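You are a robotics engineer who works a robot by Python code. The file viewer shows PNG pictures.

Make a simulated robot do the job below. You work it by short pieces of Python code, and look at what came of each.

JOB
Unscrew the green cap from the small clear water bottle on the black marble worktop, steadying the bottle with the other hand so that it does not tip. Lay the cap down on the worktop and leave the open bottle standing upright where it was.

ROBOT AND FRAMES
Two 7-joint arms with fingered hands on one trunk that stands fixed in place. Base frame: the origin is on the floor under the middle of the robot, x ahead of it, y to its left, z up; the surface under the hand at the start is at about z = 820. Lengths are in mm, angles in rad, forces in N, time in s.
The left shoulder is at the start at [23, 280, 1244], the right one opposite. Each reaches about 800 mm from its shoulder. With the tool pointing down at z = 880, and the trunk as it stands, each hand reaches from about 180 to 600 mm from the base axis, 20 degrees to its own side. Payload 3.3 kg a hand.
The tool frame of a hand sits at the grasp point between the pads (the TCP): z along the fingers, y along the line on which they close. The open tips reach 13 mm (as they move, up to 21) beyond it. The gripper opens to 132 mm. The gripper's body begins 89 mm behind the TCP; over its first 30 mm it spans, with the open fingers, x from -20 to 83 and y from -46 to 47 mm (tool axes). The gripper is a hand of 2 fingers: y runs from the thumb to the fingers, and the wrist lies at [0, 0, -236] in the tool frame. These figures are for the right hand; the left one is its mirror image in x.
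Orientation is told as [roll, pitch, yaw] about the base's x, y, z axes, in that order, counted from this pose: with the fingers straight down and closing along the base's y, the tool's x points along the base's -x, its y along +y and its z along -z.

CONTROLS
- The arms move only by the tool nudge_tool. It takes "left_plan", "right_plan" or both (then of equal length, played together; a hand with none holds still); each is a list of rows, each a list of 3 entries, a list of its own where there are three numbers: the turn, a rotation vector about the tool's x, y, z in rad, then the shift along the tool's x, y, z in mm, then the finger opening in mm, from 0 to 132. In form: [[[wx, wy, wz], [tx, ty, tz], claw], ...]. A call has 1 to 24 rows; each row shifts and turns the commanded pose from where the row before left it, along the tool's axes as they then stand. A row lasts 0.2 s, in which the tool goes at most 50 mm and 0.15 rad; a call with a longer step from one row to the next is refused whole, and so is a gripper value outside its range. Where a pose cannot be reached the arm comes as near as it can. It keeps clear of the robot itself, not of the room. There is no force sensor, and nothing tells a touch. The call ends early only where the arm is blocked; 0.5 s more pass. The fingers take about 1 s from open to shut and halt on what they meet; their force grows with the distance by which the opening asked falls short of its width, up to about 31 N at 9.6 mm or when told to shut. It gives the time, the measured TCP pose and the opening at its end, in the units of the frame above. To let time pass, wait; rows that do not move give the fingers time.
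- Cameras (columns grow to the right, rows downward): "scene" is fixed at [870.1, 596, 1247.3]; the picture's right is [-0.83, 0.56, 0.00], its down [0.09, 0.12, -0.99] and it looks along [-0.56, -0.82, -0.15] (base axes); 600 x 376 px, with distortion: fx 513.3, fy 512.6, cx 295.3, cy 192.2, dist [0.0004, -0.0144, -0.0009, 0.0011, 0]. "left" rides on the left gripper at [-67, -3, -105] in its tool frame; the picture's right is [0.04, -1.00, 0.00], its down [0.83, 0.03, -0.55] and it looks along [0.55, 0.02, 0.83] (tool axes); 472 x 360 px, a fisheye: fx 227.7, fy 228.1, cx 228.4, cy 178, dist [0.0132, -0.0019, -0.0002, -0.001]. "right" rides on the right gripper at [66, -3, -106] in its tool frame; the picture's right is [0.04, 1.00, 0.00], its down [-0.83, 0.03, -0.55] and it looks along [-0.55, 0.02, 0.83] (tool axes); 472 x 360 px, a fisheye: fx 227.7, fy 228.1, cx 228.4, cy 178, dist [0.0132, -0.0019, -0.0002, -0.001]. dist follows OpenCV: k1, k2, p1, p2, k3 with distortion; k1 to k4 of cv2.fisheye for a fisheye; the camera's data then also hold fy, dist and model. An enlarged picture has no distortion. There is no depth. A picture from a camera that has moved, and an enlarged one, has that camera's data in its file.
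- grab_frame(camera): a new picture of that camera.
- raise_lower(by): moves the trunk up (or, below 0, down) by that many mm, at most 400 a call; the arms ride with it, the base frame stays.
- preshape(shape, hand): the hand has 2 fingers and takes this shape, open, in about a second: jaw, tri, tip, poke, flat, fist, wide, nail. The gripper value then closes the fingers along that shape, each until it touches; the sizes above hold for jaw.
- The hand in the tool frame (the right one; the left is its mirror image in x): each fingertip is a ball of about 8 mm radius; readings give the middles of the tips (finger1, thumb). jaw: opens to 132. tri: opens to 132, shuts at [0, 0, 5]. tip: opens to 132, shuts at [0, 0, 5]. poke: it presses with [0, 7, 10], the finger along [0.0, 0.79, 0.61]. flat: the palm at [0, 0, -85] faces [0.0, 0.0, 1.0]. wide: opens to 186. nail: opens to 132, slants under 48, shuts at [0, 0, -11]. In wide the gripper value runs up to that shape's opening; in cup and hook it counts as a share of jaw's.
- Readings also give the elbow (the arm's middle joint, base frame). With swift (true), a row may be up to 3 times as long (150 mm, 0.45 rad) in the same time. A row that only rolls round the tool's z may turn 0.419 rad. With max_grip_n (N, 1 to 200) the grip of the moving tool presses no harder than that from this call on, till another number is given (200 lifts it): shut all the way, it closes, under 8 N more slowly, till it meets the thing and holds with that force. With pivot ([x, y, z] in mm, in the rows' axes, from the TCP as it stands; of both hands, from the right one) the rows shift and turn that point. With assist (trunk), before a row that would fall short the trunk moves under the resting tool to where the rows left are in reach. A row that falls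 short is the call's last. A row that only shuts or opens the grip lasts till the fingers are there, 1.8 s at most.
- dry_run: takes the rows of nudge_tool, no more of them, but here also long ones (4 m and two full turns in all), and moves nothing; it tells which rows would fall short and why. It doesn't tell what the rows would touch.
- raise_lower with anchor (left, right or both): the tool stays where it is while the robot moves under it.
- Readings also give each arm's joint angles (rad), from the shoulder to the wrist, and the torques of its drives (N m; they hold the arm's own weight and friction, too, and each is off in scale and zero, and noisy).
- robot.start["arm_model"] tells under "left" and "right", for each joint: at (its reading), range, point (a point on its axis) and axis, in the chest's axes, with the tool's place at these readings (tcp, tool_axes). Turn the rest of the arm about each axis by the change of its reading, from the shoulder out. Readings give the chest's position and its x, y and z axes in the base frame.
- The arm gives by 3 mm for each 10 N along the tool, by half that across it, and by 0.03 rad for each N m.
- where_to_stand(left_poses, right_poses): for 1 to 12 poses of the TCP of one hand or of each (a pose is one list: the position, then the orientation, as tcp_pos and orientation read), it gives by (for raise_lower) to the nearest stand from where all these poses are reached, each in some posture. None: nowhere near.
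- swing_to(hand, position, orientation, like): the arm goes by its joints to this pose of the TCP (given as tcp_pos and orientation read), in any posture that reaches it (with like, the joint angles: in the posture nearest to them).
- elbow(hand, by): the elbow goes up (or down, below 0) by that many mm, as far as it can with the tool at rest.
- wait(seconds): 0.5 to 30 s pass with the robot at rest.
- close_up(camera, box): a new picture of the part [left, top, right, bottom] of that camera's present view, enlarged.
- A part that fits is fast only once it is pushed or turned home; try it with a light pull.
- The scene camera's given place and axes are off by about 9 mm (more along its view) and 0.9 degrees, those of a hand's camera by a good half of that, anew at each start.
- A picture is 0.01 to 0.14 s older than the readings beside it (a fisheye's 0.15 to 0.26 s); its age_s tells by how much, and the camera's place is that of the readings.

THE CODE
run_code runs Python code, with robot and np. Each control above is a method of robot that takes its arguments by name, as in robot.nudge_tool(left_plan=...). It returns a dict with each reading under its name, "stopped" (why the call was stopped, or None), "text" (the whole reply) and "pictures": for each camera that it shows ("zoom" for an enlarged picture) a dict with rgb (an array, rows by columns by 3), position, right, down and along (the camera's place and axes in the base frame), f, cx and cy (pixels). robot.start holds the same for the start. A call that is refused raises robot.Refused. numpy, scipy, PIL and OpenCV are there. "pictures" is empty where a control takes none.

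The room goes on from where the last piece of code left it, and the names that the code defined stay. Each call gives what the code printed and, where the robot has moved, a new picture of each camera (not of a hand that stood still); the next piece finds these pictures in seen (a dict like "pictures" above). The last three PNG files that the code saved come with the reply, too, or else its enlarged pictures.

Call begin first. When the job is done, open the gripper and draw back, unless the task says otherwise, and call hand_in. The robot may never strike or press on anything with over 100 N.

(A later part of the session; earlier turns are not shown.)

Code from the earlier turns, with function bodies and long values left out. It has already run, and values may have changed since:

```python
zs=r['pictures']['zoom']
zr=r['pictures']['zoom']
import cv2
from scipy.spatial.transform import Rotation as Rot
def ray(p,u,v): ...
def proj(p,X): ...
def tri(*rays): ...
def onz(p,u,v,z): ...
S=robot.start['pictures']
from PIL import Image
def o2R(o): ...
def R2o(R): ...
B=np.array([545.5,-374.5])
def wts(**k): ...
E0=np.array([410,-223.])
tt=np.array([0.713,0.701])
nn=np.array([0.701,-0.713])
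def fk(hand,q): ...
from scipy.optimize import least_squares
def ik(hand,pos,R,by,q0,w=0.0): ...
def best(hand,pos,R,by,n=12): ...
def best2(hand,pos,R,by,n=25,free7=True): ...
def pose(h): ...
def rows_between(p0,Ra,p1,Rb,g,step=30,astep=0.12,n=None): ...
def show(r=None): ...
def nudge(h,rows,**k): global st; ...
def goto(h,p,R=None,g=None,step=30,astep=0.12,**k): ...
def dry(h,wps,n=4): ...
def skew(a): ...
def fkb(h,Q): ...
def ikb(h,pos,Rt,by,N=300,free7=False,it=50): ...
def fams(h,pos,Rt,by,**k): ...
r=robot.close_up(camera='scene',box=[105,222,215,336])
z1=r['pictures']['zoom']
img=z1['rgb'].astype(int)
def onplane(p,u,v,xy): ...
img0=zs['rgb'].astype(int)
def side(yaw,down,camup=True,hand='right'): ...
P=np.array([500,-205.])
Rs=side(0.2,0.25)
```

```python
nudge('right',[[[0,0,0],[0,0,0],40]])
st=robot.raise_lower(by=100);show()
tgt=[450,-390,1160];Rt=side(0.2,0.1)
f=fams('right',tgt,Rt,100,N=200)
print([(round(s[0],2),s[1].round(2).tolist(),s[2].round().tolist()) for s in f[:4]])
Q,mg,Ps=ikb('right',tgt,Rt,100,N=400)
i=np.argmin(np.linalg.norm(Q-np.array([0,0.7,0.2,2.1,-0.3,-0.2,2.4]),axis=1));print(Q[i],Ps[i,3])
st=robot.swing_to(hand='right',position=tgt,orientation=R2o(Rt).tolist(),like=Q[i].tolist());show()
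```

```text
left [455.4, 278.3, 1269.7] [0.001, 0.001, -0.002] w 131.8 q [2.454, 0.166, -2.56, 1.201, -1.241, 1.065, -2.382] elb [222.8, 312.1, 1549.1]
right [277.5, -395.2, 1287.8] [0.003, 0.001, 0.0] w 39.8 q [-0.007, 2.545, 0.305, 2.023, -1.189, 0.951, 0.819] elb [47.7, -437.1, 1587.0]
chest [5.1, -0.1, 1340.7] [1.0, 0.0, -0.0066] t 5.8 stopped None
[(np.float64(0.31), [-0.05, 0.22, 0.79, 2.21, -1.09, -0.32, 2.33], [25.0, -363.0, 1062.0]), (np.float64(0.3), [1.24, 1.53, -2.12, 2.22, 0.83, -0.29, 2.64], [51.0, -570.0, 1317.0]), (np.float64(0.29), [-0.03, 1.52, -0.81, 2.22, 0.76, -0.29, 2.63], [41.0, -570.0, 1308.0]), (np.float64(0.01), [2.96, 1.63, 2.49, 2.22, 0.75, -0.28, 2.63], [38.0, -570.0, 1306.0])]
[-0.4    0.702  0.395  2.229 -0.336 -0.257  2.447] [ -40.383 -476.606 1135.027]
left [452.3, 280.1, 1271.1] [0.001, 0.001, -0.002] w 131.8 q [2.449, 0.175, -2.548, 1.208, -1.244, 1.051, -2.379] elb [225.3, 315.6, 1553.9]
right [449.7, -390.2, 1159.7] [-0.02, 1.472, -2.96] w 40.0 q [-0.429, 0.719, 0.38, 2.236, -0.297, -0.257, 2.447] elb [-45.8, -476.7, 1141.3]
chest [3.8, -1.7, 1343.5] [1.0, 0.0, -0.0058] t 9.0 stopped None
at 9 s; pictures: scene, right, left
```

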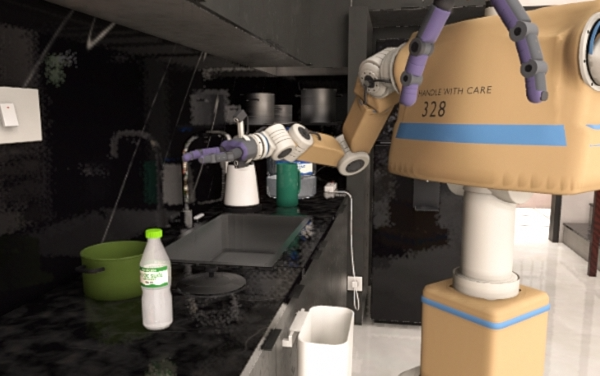

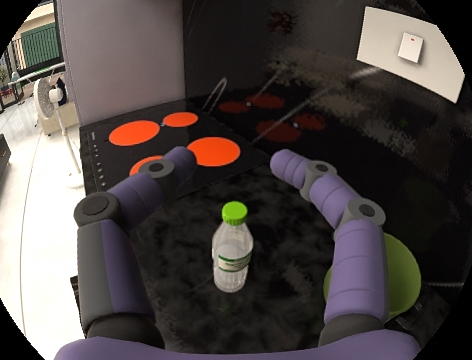

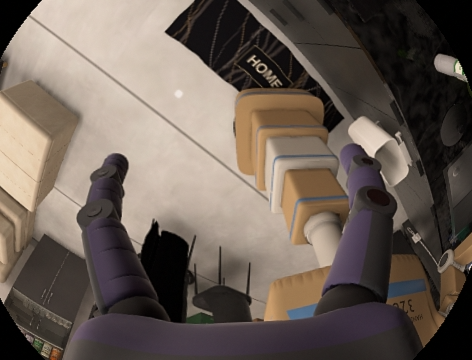

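```python
print(st['right_fingertips'])
V1=seen['right']
z2=robot.close_up(camera='right',box=[180,190,290,300])['pictures']['zoom']
goto('right',[450,-270,1120],side(0.45,0.35),g=132);show()
print(st['right_fingertips'])
V2=robot.grab_frame(camera='right')['pictures']['right']
def up(p,name,k=3,gam=1.0,pts=()):
    im=(255*(p['rgb']/255.)**gam).astype(np.uint8)
    im=cv2.resize(im,None,fx=k,fy=k,interpolation=cv2.INTER_CUBIC)
    for X in pts:
        u,v=proj(p,X);cv2.circle(im,(int((u+.5)*k),int((v+.5)*k)),3,(255,0,0),-1)
    Image.fromarray(im).save(name)
up(z2,'a.png',2)
up(V2,'b.png',3,0.6,[[*(E0+s*tt),820] for s in range(-100,300,50)]+[[*P,820]])
```

```text
[[0.0, 27.7, 5.4], [0.4, -27.9, 4.4]]
left [452.7, 280.4, 1271.0] [0.001, 0.001, -0.002] w 131.8 q [2.45, 0.176, -2.546, 1.211, -1.244, 1.049, -2.377] elb [226.8, 315.1, 1551.5]
right [451.4, -268.2, 1120.0] [0.024, 1.218, -2.676] w 131.8 q [-0.093, 0.857, 0.012, 2.306, -0.569, -0.51, 2.658] elb [31.4, -501.3, 1150.0]
chest [5.5, -1.0, 1343.9] [1.0, -0.0002, -0.0065] t 10.4 stopped None
[[-0.5, 75.3, 5.3], [-0.4, -74.7, 4.4]]
at 10 s; pictures: scene, right, a.png, b.png
```

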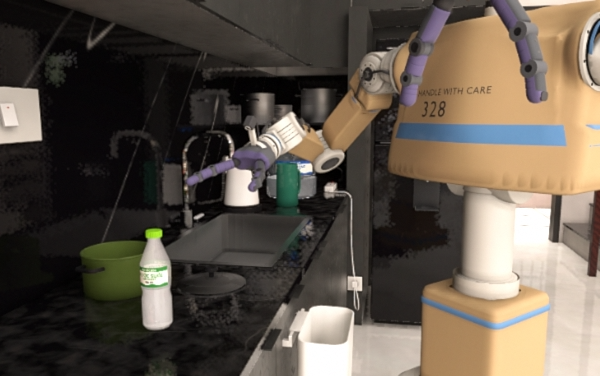

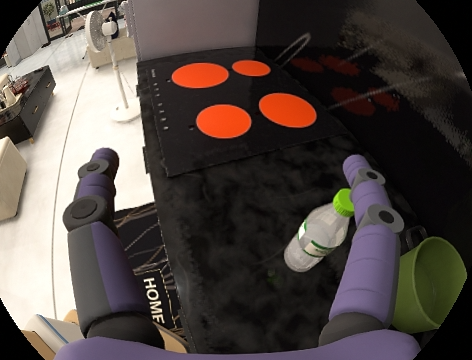

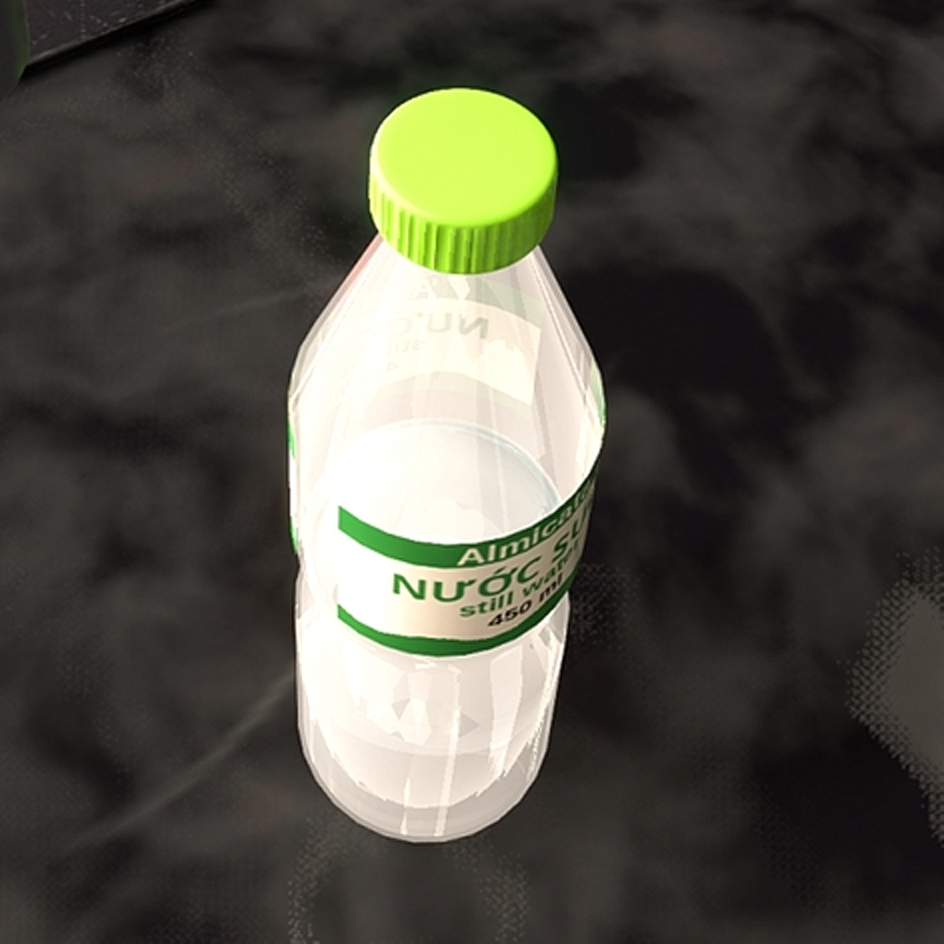

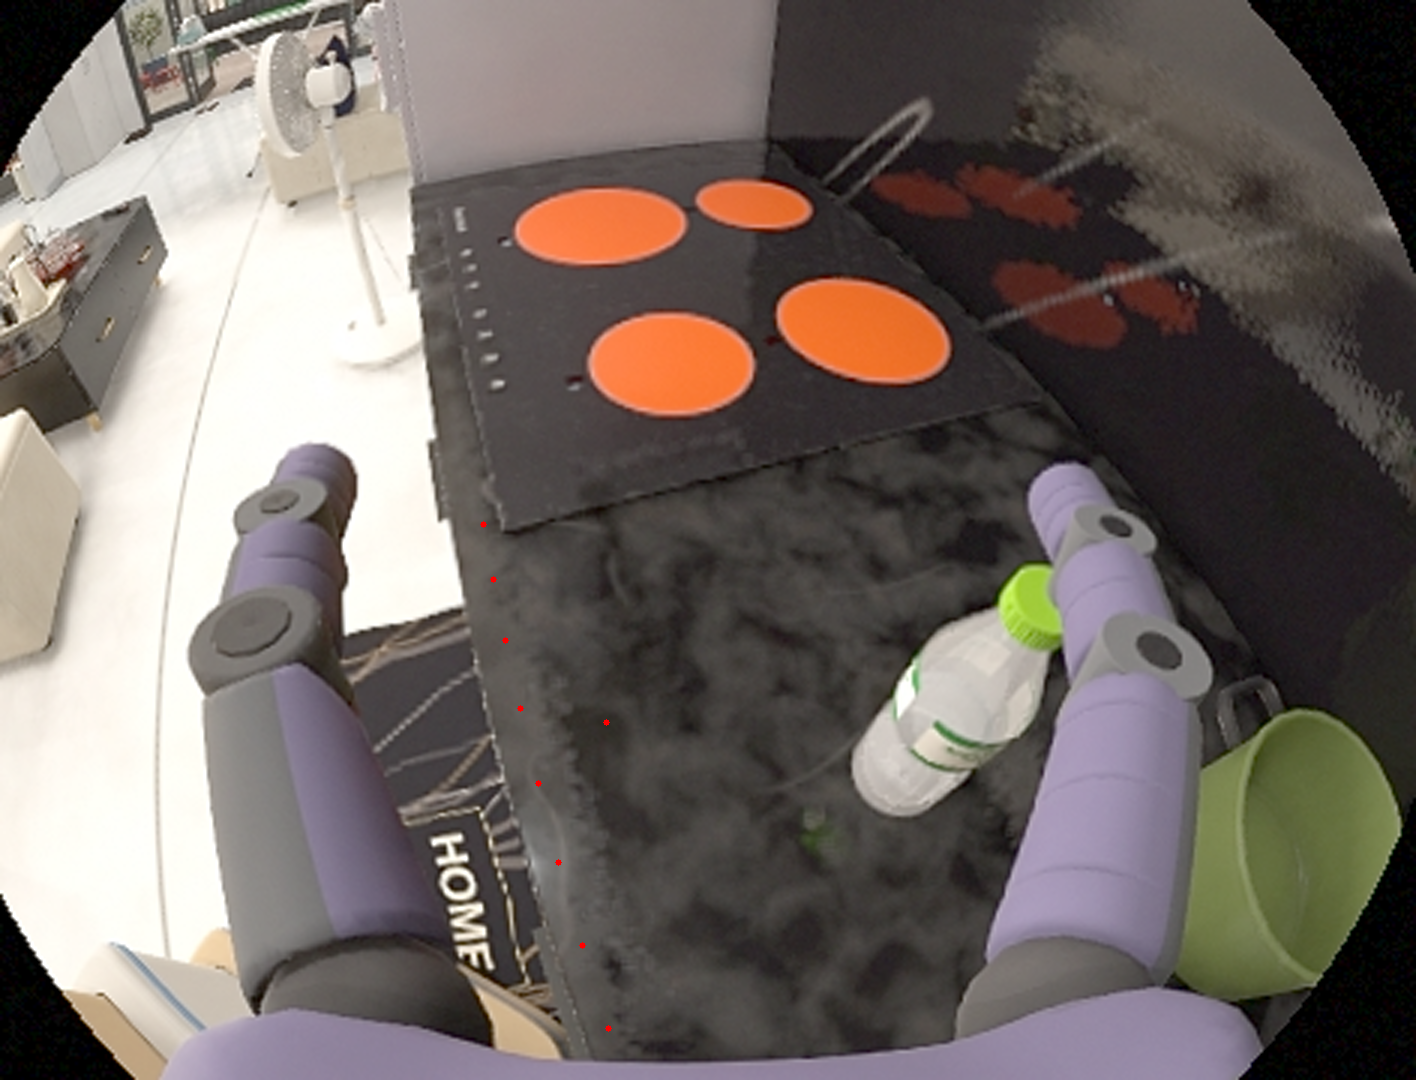

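```python
print('cap',tri(ray(zr,227,368),ray(z2,231.7,77.5)),tri(ray(zr,227,368),ray(z2,231.7,77.5),ray(zs,282,44)))
print('hob corner',tri(ray(V2,503/3,530/3),ray(S['right'],1015/3,610/3)))
for u,v in ((452,530),(476,665),(505,775),(540,900),(570,1000)):
    X=onz(V2,u/3,v/3,820);print(X.round(),((X[:2]-E0)@tt).round(),((X[:2]-E0)@nn).round())
Rs=side(0.2,0.25)
pre=np.r_[B,932]-115*Rs[:,2]
print(pre)
goto('right',[pre[0],pre[1],1090],Rs);
goto('right',pre+[0,0,30],Rs);show()
```

```text
cap (array([ 547.518, -378.889, 1020.964]), [4.2, 4.2]) (array([ 544.91 , -378.532, 1021.653]), [4.1, 4.8, 2.7])
hob corner (array([575.692, -80.354, 848.047]), [1.6, 1.6])
[572. -31. 820.] 250.0 -23.0
[ 492. -112.  820.] 136.0 -22.0
[ 440. -169.  820.] 59.0 -18.0
[ 385. -226.  820.] -20.0 -16.0
[ 343. -268.  820.] -80.0 -15.0
[ 436.296 -396.637  960.451]
left [452.3, 280.1, 1271.2] [0.001, 0.001, -0.002] w 131.8 q [2.45, 0.171, -2.553, 1.204, -1.244, 1.058, -2.382] elb [222.2, 313.5, 1551.7]
right [436.3, -396.0, 990.4] [-0.005, 1.324, -2.947] w 131.7 q [-0.422, 0.59, 0.143, 1.843, -0.204, -0.014, 2.142] elb [-51.9, -448.6, 1115.7]
chest [4.9, -0.8, 1342.4] [1.0, 0.0, -0.0059] t 13.2 stopped None
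at 13 s; pictures: scene, right
```

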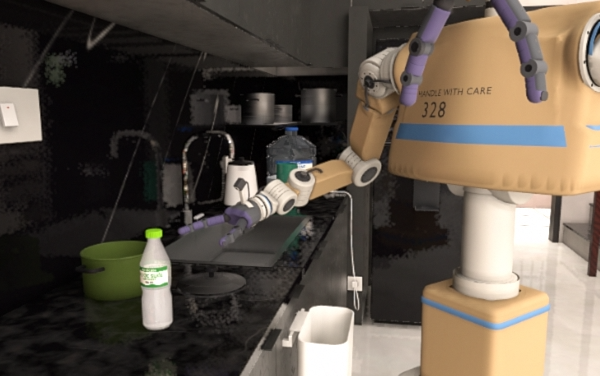

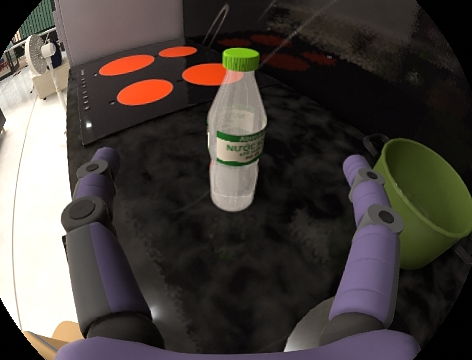

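```python
V3=robot.grab_frame(camera='right')['pictures']['right']
p,R=pose('right')
tips=[p+R@np.array(t) for t in st['right_fingertips']]
print([proj(V3,t) for t in tips])
z3=robot.close_up(camera='right',box=[150,40,330,220])['pictures']['zoom']
up(V3,'b.png',3,0.7,tips+[[*B,z] for z in (820,900,1021)])
up(z3,'a.png',2)
print({k:v for k,v in z3.items() if k!='rgb'})
```

```text
[array([348.521, 171.627]), array([108.185, 163.625])]
{'position': array([ 350.4, -410. , 1079.8]), 'right': array([ 0.209, -0.977,  0.038]), 'down': array([-0.718, -0.18 , -0.672]), 'along': array([ 0.664,  0.113, -0.739]), 'f': 492.0, 'cx': 201.4, 'cy': 370.1, 'age_s': 0.206}
at 13 s; pictures: b.png, a.png
```

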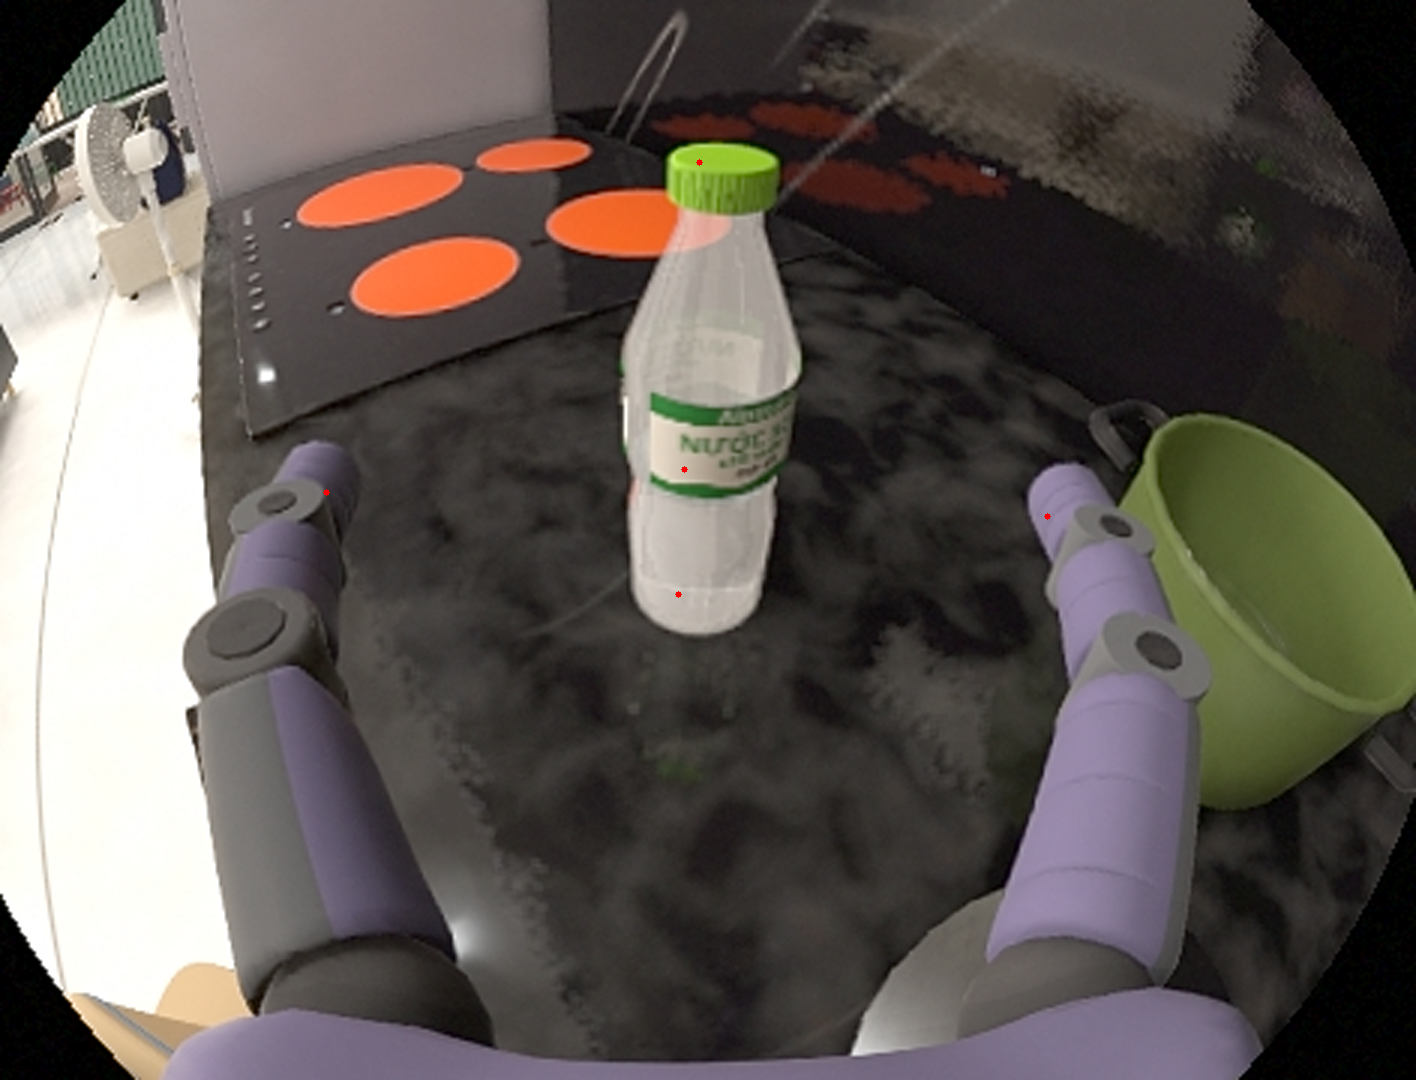

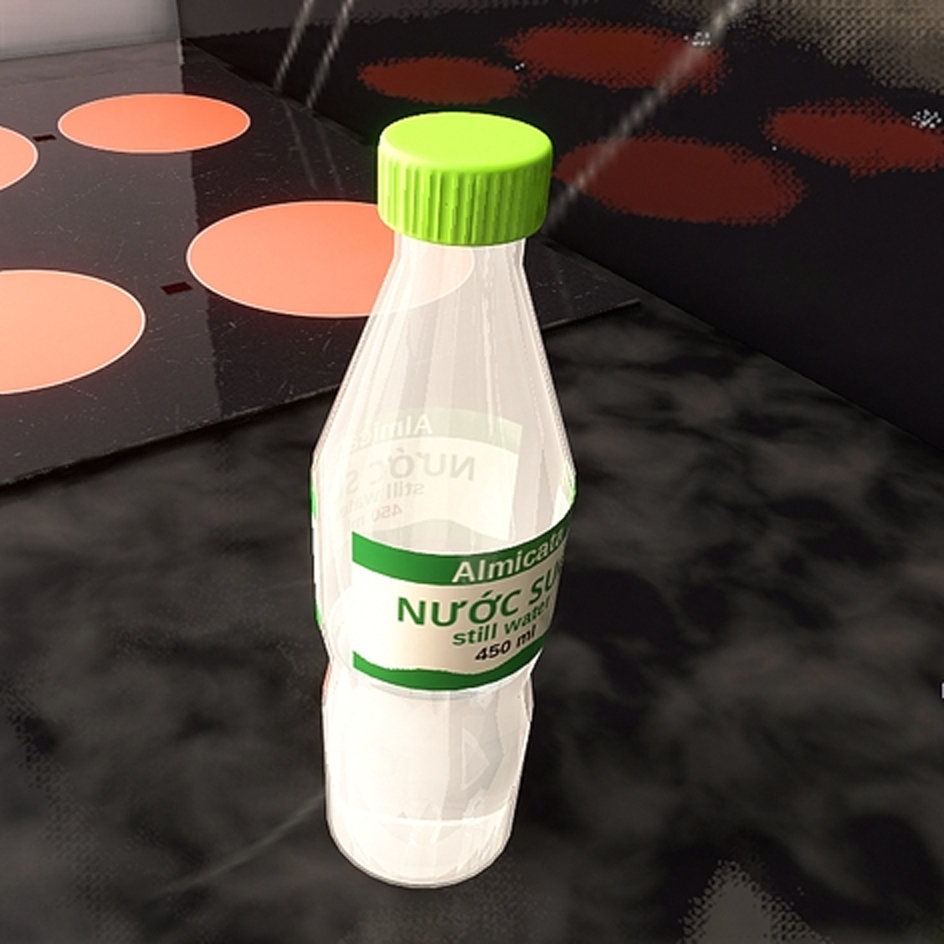

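```python
def corr(p,x):
    q=dict(p);A=np.stack([p['right'],p['down'],p['along']],1)
    A2=A@Rot.from_rotvec(x[3:6]).as_matrix()
    q['position']=np.array(p['position'])+A@x[:3];q['right'],q['down'],q['along']=A2.T;return q
def burners(p):
    im=p['rgb'].astype(int);m=((im[...,0]>200)&(im[...,1]<150)&(im[...,2]<100)).astype(np.uint8)
    cs,_=cv2.findContours(m,cv2.RETR_EXTERNAL,cv2.CHAIN_APPROX_NONE);out=[]
    for c in cs:
        if len(c)<30: continue
        e=cv2.fitEllipse(c);ar=np.pi*e[1][0]*e[1][1]/4
        if abs(cv2.contourArea(c)/ar-1)<0.02:
            pts=c[::4,0].astype(float);X=np.array([onz(p,u,v,825) for u,v in pts]);out.append((X[:,:2].mean(0),pts))
    return out
views=[S['right'],V1,V2,V3];obs=[];cent=[]
for vi,p in enumerate(views):
    for c,pts in burners(p):
        k=[i for i,cc in enumerate(cent) if np.linalg.norm(cc-c)<110]
        if not k: cent.append(c);k=[len(cent)-1]
        obs.append((vi,k[0],pts));print(vi,k[0],c.round())
capobs=[(zr,227,368),(z2,231.7,77.5),(z3,232.5,70)]
tipobs=[(V3,tips[0],(1066/3-.5,500/3-.5)),(V3,tips[1],(320/3-.5,480/3-.5))]
def res(x):
    r=[x[:3]/3.5,x[3:6]/0.006];cam=x[:6];cap=x[6:9];h=x[9]
    for p,u,v in capobs: r.append((proj(corr(p,cam),cap)-[u,v])/(p['f']/600))
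    for p,X,uv in tipobs: r.append((proj(corr(p,cam),X)-uv)/2)
    for vi,k,pts in obs:
        p=corr(views[vi],cam);c=x[10+3*k:13+3*k]
        X=np.array([onz(p,u,v,h) for u,v in pts]);dv=X[:,:2]-c[:2];Y=np.c_[c[:2]+dv/np.linalg.norm(dv,axis=1)[:,None]*c[2],np.full(len(X),h)]
        e=np.array([np.linalg.norm(proj(p,y)-uv) for y,uv in zip(Y,pts)])*np.sign(np.linalg.norm(dv,axis=1)-c[2])
        r.append((e+0.5)/1.5)
    return np.concatenate(r)
x0=np.r_[np.zeros(6),547,-379,1021,825,np.array([[*c,80] for c in cent]).ravel()]
sol=least_squares(res,x0,x_scale=np.r_[[1]*3,[.002]*3,np.ones(len(x0)-6)],max_nfev=15);print(sol.x[:10],sol.fun[:16],np.std(sol.fun[16:]))
camR=sol.x[:6]
```

```text
0 0 [1195.  -26.]
0 1 [ 976. -233.]
0 2 [825. -86.]
1 3 [1037.  107.]
1 0 [1185.  -36.]
2 2 [815. -88.]
2 1 [ 963. -228.]
2 3 [1009.  107.]
2 0 [1155.  -31.]
3 2 [827. -93.]
3 3 [1034.  104.]
3 0 [1182.  -36.]
[  -4.512    2.493   -0.803    0.007    0.004   -0.009  544.35  -378.109
 1022.444  828.427] [-1.289  0.712 -0.229  1.217  0.716 -1.42  -2.21  -1.545 -4.869 -1.34
  2.14   0.034 -1.036  2.126  4.052  0.266] 0.8466462092715883
at 13 s; pictures: none, as the robot has not moved
```

```python
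B=np.array([546,-378.5]);G=np.r_[B,932]
goto('right',G-80*Rs[:,2],Rs,step=20)
goto('right',G-25*Rs[:,2],Rs,step=12);show()
st=robot.wait(seconds=0.5)
V4=robot.grab_frame(camera='right')['pictures']['right']
def circ(xy,z,r,n=16): return [[xy[0]+r*np.cos(a),xy[1]+r*np.sin(a),z] for a in np.arange(n)*2*np.pi/n]
p,R=pose('right');tips=[p+R@np.array(t) for t in st['right_fingertips']]
up(corr(V4,camR),'b.png',3,0.7,tips+circ(B,824,28)+circ(B,948,30)+circ(B,1008,15.5))
```

```text
left [452.6, 280.4, 1271.1] [0.001, 0.001, -0.002] w 131.8 q [2.452, 0.175, -2.55, 1.21, -1.246, 1.054, -2.381] elb [223.8, 313.1, 1552.5]
right [521.8, -383.2, 937.3] [0.017, 1.316, -2.925] w 131.7 q [-0.033, 0.496, -0.045, 1.398, -0.229, 0.072, 2.005] elb [40.7, -418.4, 1084.1]
chest [3.9, -1.2, 1342.8] [1.0, -0.0001, -0.0066] t 15.7 stopped None
at 16 s; pictures: scene, right, b.png
```

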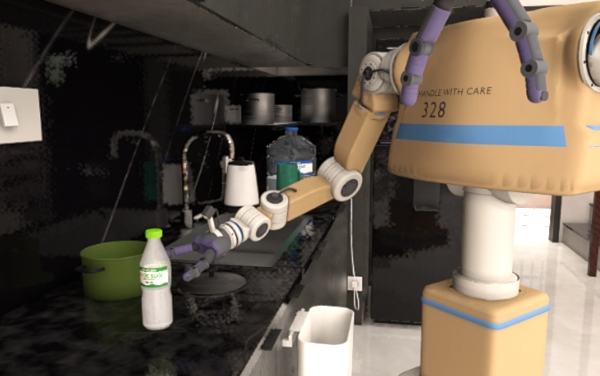

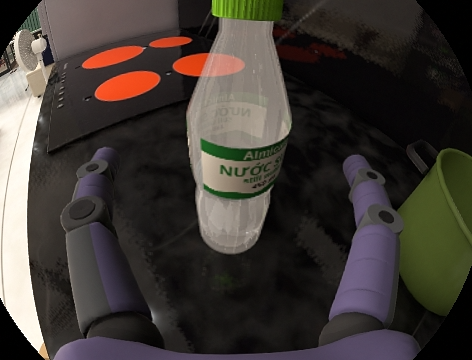

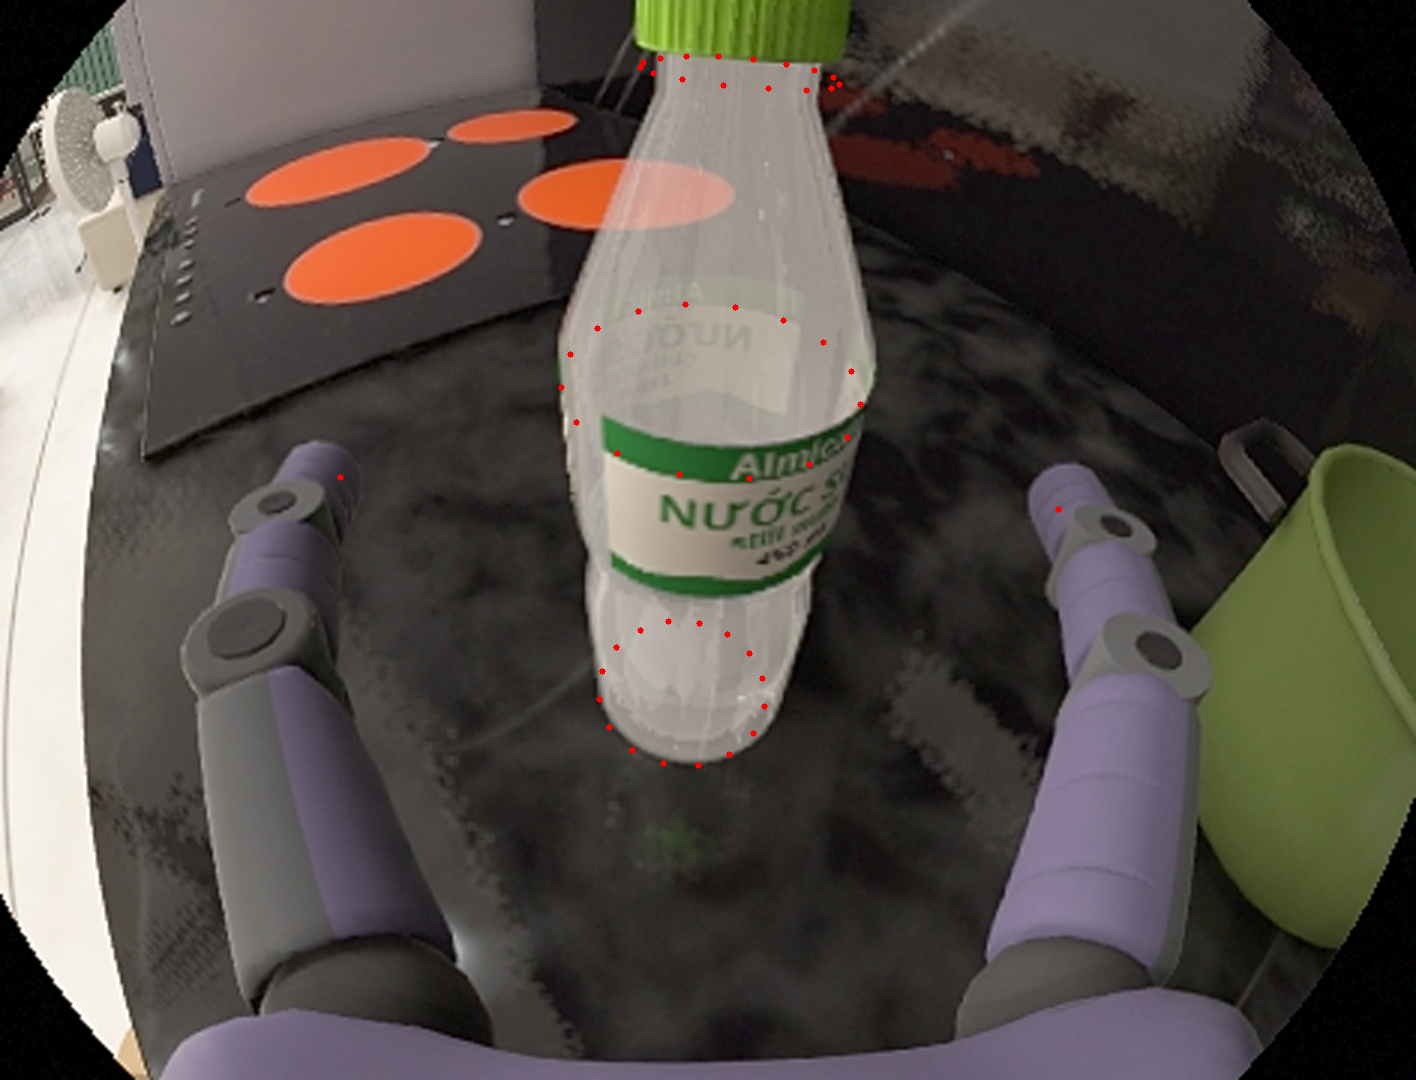

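```python
B=np.array([546,-380.]);G=np.r_[B,933]
goto('right',G,Rs,step=8)
nudge('right',[[[0,0,0],[0,0,0],76]]);show();print(st['right_fingertips'])
z4=robot.close_up(camera='scene',box=[105,212,235,336])['pictures']['zoom']
```

```text
left [452.3, 280.4, 1271.3] [0.001, 0.001, -0.002] w 131.8 q [2.452, 0.175, -2.55, 1.21, -1.246, 1.054, -2.381] elb [222.1, 315.1, 1548.9]
right [543.5, -381.2, 930.5] [-0.013, 1.324, -2.954] w 77.9 q [0.063, 0.469, -0.077, 1.281, -0.239, 0.101, 1.984] elb [64.7, -409.3, 1084.3]
chest [3.7, -1.2, 1342.8] [1.0, 0.0, -0.0065] t 18.9 stopped None
[[0.7, 45.2, 5.4], [-0.5, -47.9, 5.4]]
at 19 s; pictures: scene, right, 137_zoom.png
```

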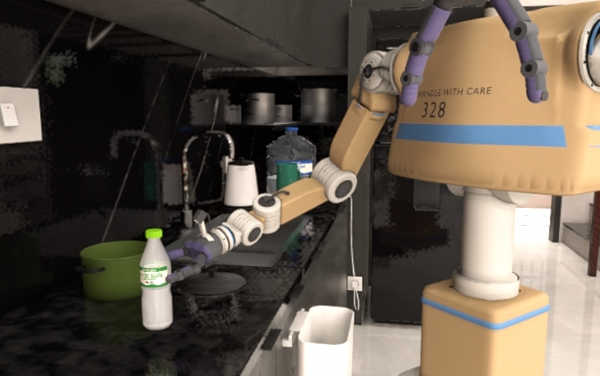

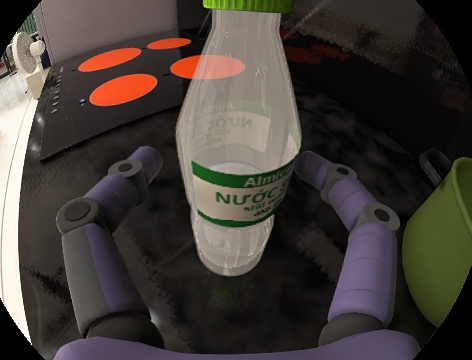

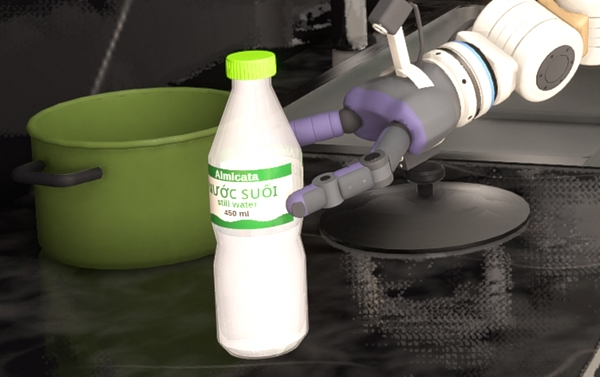

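```python
nudge('right',[[[0,0,0],[1.5,2,2.5],76],[[0,0,0],[1.5,1.5,2.5],76],[[0,0,0],[0,0,0],76]]);st=robot.wait(seconds=0.5);show();print(st['right_fingertips'])
V5=robot.grab_frame(camera='right')['pictures']['right']
p,R=pose('right');tips=[p+R@np.array(t) for t in st['right_fingertips']]
up(V5,'b.png',3,0.7,tips)
z4=robot.close_up(camera='scene',box=[105,212,235,336])['pictures']['zoom']
```

```text
left [452.4, 280.4, 1271.3] [0.001, 0.001, -0.002] w 131.8 q [2.454, 0.175, -2.55, 1.21, -1.246, 1.054, -2.381] elb [222.1, 315.1, 1548.9]
right [549.5, -383.7, 933.3] [-0.012, 1.323, -2.954] w 78.3 q [0.086, 0.475, -0.079, 1.26, -0.248, 0.103, 1.986] elb [71.1, -412.1, 1090.1]
chest [3.8, -1.2, 1342.8] [1.0, 0.0, -0.0065] t 20.3 stopped None
[[-0.2, 45.5, 5.3], [-0.3, -47.1, 4.7]]
at 20 s; pictures: scene, right, b.png
```

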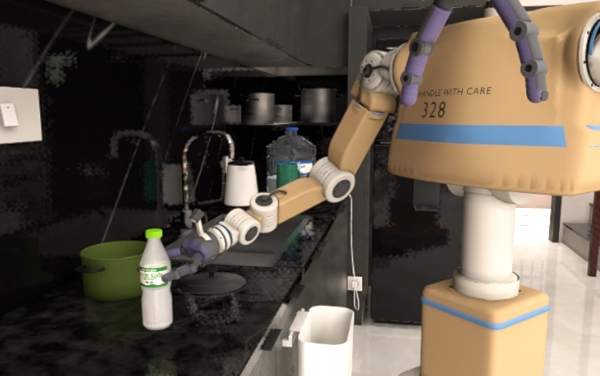

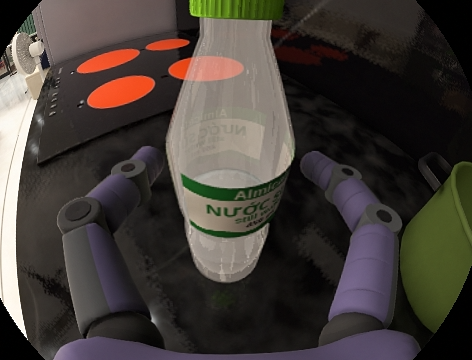

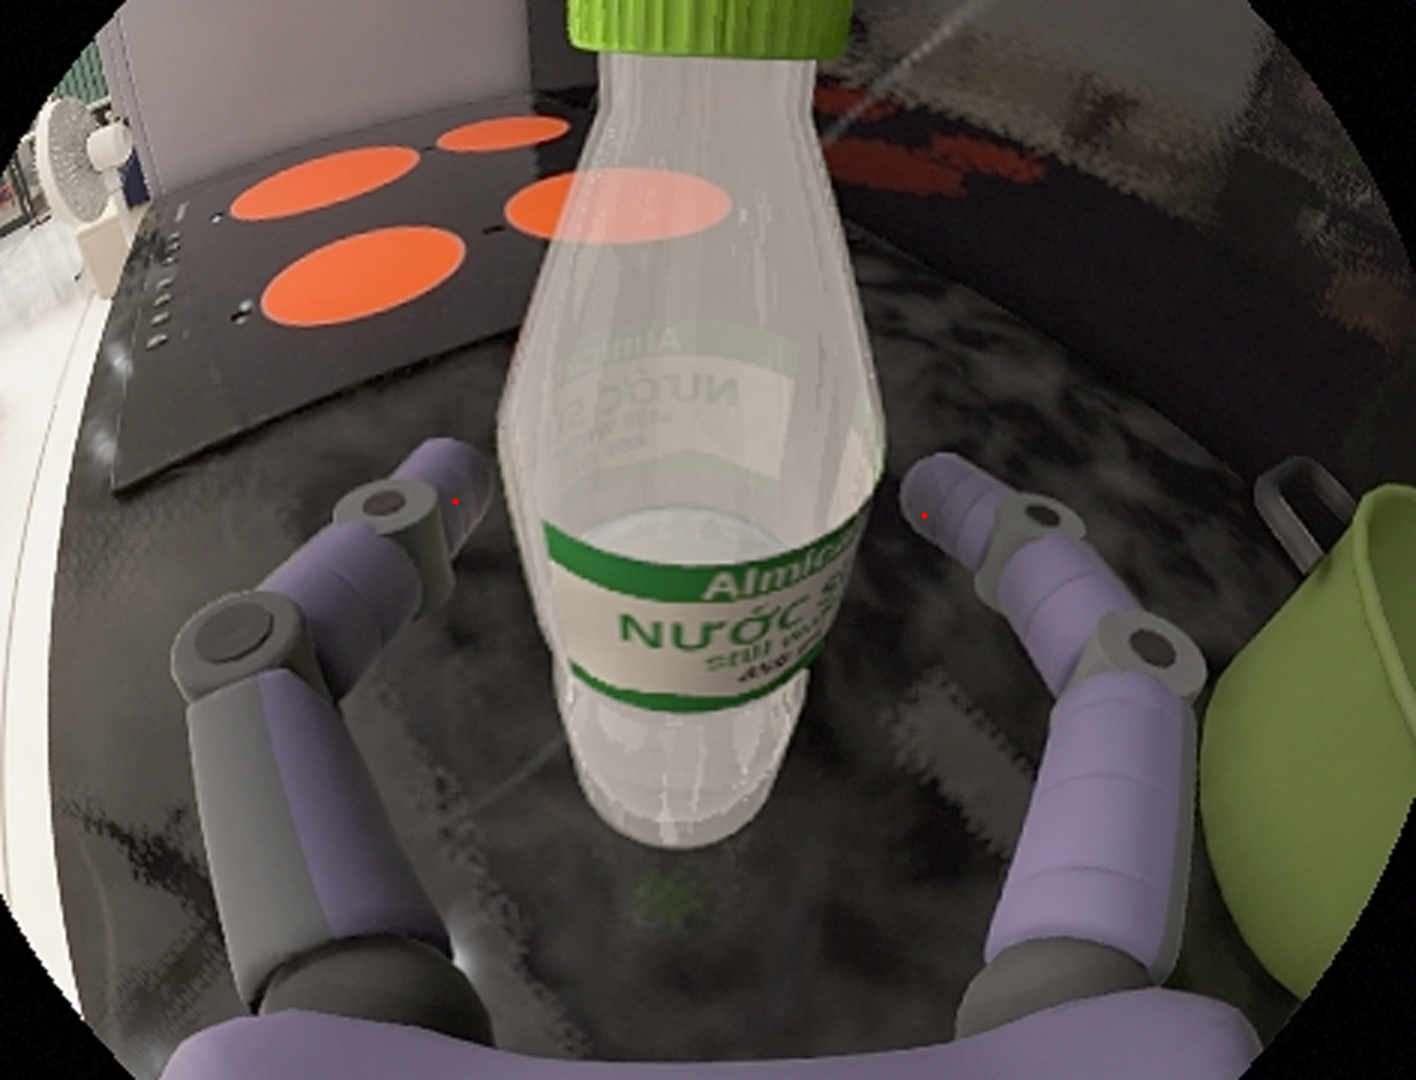

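```python
nudge('right',[[[0,0,0],[0,-0.7,0],70],[[0,0,0],[0,0,0],64]],max_grip_n=18)
nudge('right',[[[0,0,0],[0,0,0],0]],max_grip_n=18);st=robot.wait(seconds=0.5);show();print(st['right_fingertips'])
homeR=pose('right')
V6=robot.grab_frame(camera='right')['pictures']['right']
z5=robot.close_up(camera='scene',box=[105,212,235,336])['pictures']['zoom']
def capblob(p):
    im=p['rgb'].astype(int);m=((im[...,1]>170)&(im[...,1]-im[...,2]>90)&(im[...,1]>im[...,0]+8)).astype(np.uint8)
    n,lab,stt,cen=cv2.connectedComponentsWithStats(m);i=1+np.argmax(stt[1:,4]);return cen[i].round(1),stt[i]
print(capblob(z4),capblob(z5))
```

```text
left [452.3, 280.3, 1271.3] [0.001, 0.001, -0.002] w 131.8 q [2.454, 0.175, -2.55, 1.21, -1.246, 1.054, -2.381] elb [222.6, 313.8, 1552.4]
right [547.6, -382.5, 934.1] [-0.013, 1.321, -2.955] w 50.8 q [0.079, 0.475, -0.077, 1.272, -0.248, 0.098, 1.988] elb [68.4, -412.0, 1085.9]
chest [3.9, -1.3, 1342.8] [1.0, 0.0, -0.0066] t 23.0 stopped None
[[0.0, 31.2, 3.9], [0.2, -35.3, 4.1]]
(array([250.5,  64.9]), array([ 226,   51,   50,   29, 1292], dtype=int32)) (array([251.4,  64.7]), array([ 227,   50,   50,   30, 1299], dtype=int32))
at 23 s; pictures: scene, right, 148_zoom.png
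```

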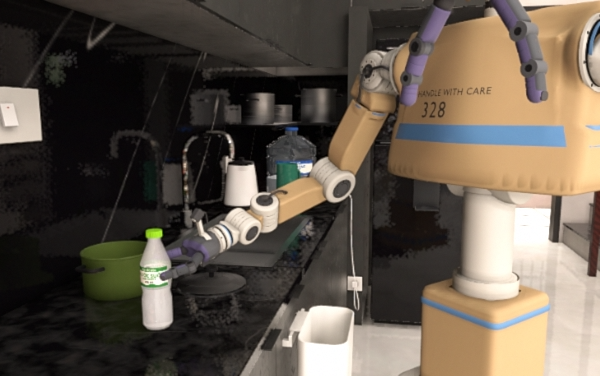

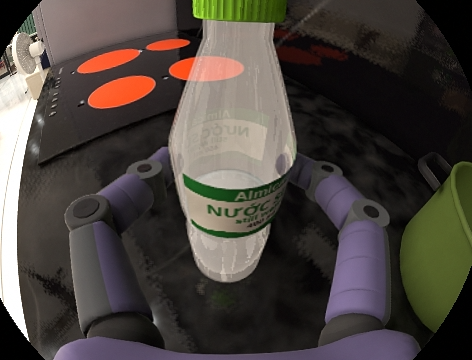

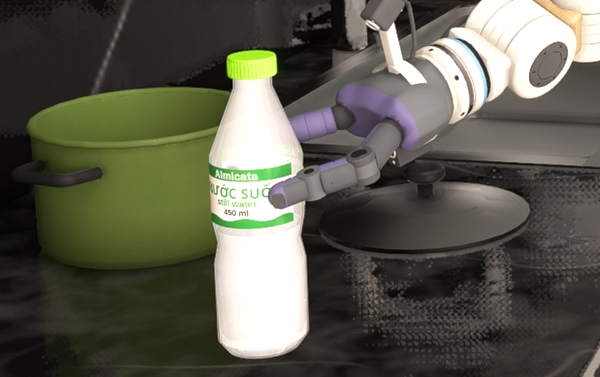

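```python
za=robot.close_up(camera='right',box=[110,100,350,260])['pictures']['zoom']
zb=robot.close_up(camera='scene',box=[130,250,210,300])['pictures']['zoom']
p,R=pose('right');tips=[p+R@np.array(t) for t in st['right_fingertips']]
up(za,'a.png',2,1,tips);up(zb,'b.png',2,1.3,tips)
print(z5['f'],tips)
```

```text
1551.9 [array([ 557.477, -412.332,  933.036]), array([ 544.557, -347.1  ,  933.394])]
at 23 s; pictures: a.png, b.png
```

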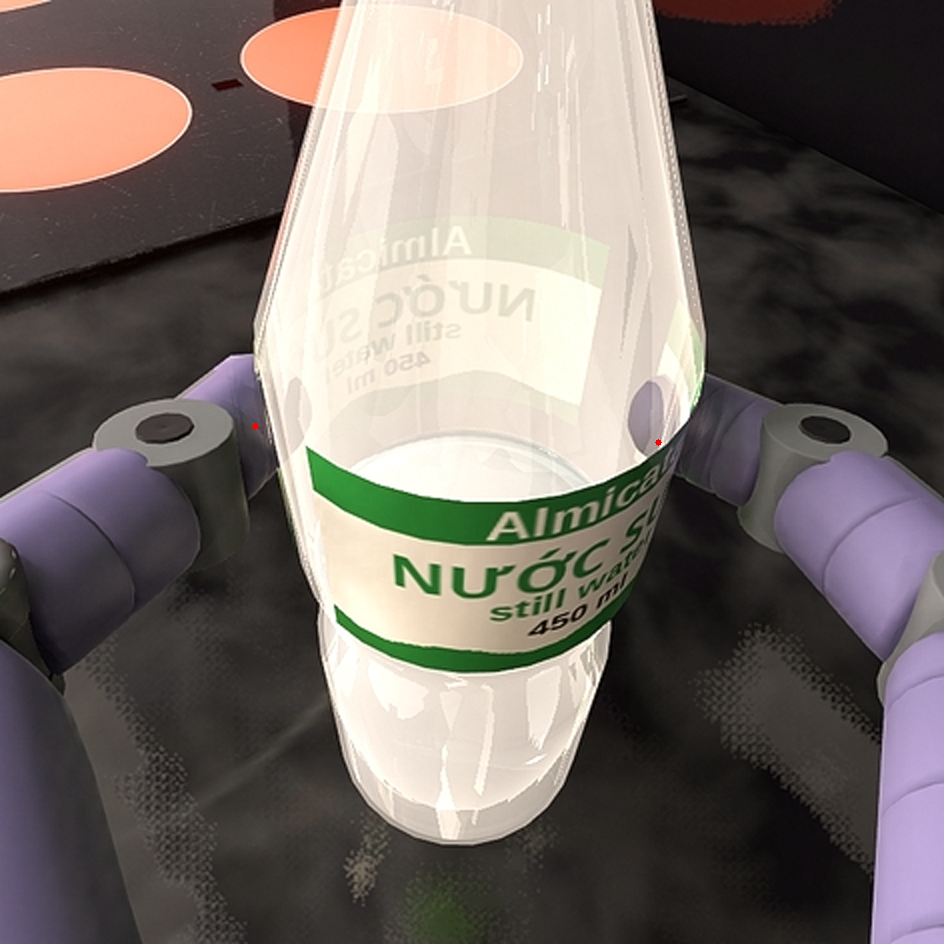

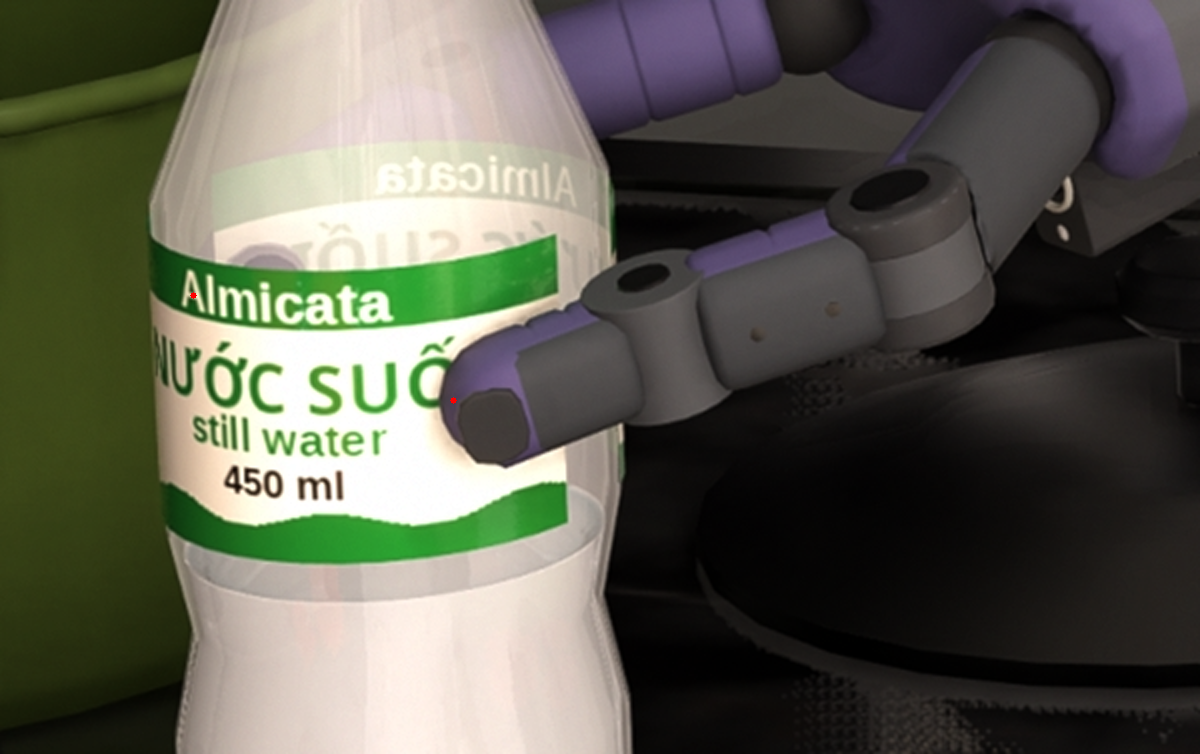

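```python
goto('right',homeR[0]+[0,0,20],homeR[1],step=4);st=robot.wait(seconds=0.5);show();print(st['right_fingertips'])
z6=robot.close_up(camera='scene',box=[105,212,235,336])['pictures']['zoom']
print(capblob(z6))
for xy in ((497,-203),(503,-192)):
  for by in (-40,-70):
    for z in (1012,1050):
        print(xy,by,z,[(round(float(s[0]),2),s[1].round(2).tolist()) for s in fams('right',[*xy,z],o2R([0,0,0]),by,free7=True,N=200)[:1]])
```

```text
left [452.4, 280.2, 1271.3] [0.001, 0.001, -0.002] w 131.8 q [2.454, 0.175, -2.548, 1.21, -1.246, 1.054, -2.381] elb [222.6, 313.8, 1552.4]
right [549.8, -383.0, 952.9] [-0.012, 1.321, -2.953] w 50.2 q [0.061, 0.49, -0.054, 1.356, -0.264, 0.033, 2.016] elb [63.4, -417.2, 1087.0]
chest [4.0, -1.4, 1342.8] [1.0, 0.0, -0.0067] t 24.8 stopped None
[[0.0, 31.2, 3.9], [-0.4, -34.2, 3.8]]
(array([245.7,  36.6]), array([227,  25,  50,  28, 801], dtype=int32))
(497, -203) -40 1012 [(0.23, [2.09, 0.05, -2.34, 1.01, -1.21, 0.8, 0.91])]
(497, -203) -40 1050 [(0.16, [2.15, -0.0, -2.41, 0.93, -1.26, 0.94, 0.83])]
(497, -203) -70 1012 [(0.18, [2.14, 0.01, -2.39, 0.95, -1.25, 0.9, 0.85])]
(497, -203) -70 1050 [(0.05, [2.17, -0.09, -2.51, 0.78, -1.36, 1.09, 0.69])]
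(503, -192) -40 1012 [(0.18, [2.04, -0.01, -2.32, 0.88, -1.28, 0.82, 0.83])]
(503, -192) -40 1050 [(0.12, [2.11, -0.08, -2.45, 0.8, -1.3, 1.0, 0.77])]
(503, -192) -70 1012 [(0.11, [2.13, -0.05, -2.45, 0.88, -1.21, 0.98, 0.87])]
(503, -192) -70 1050 []
at 25 s; pictures: scene, right, 154_zoom.png
```

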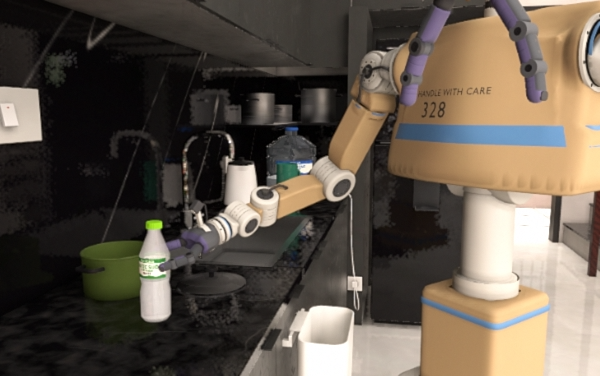

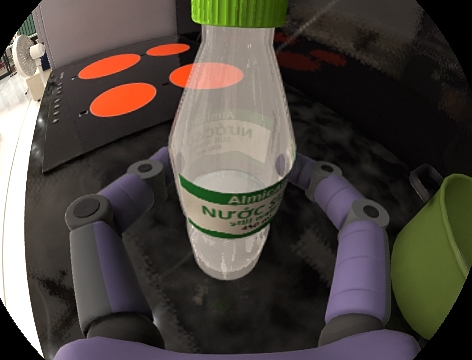

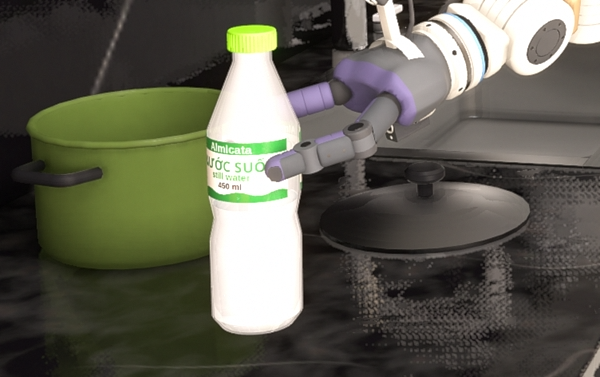

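```python
P=np.array([493,-203.])
r=dry('right',[([*P,955],R2o(homeR[1])),([*P,934],R2o(homeR[1])),(np.r_[P,934]-110*homeR[1][:,2],R2o(homeR[1]))])
goto('right',[*P,953],homeR[1],step=12);st=robot.wait(seconds=0.5);show();print(st['right_fingertips'])
V7=robot.grab_frame(camera='right')['pictures']['right']
up(V7,'b.png',3,0.6,circ(P,823,28)+[[*(E0+s*tt-18*nn),823] for s in range(0,300,25)])
z7=robot.close_up(camera='scene',box=[120,222,320,376])['pictures']['zoom']
up(z7,'a.png',2,0.7,circ(P,823,28))
```

```text
every row is in reach
right fingertips at the last pose, as now bent (base frame): [[400.0, -253.0, 961.0], [386.0, -188.0, 961.0]]
left [452.8, 280.3, 1270.6] [0.001, 0.001, -0.002] w 131.8 q [2.452, 0.175, -2.548, 1.21, -1.246, 1.052, -2.381] elb [223.0, 316.9, 1551.1]
right [494.8, -202.9, 955.9] [-0.008, 1.322, -2.95] w 50.2 q [-0.131, 0.159, -0.283, 1.703, 0.073, -0.215, 1.691] elb [8.5, -318.7, 1051.9]
chest [4.6, 0.1, 1343.9] [1.0, 0.0, -0.0063] t 29.5 stopped None
[[0.0, 31.2, 3.9], [-0.4, -34.2, 3.8]]
at 30 s; pictures: scene, right, b.png, a.png
```

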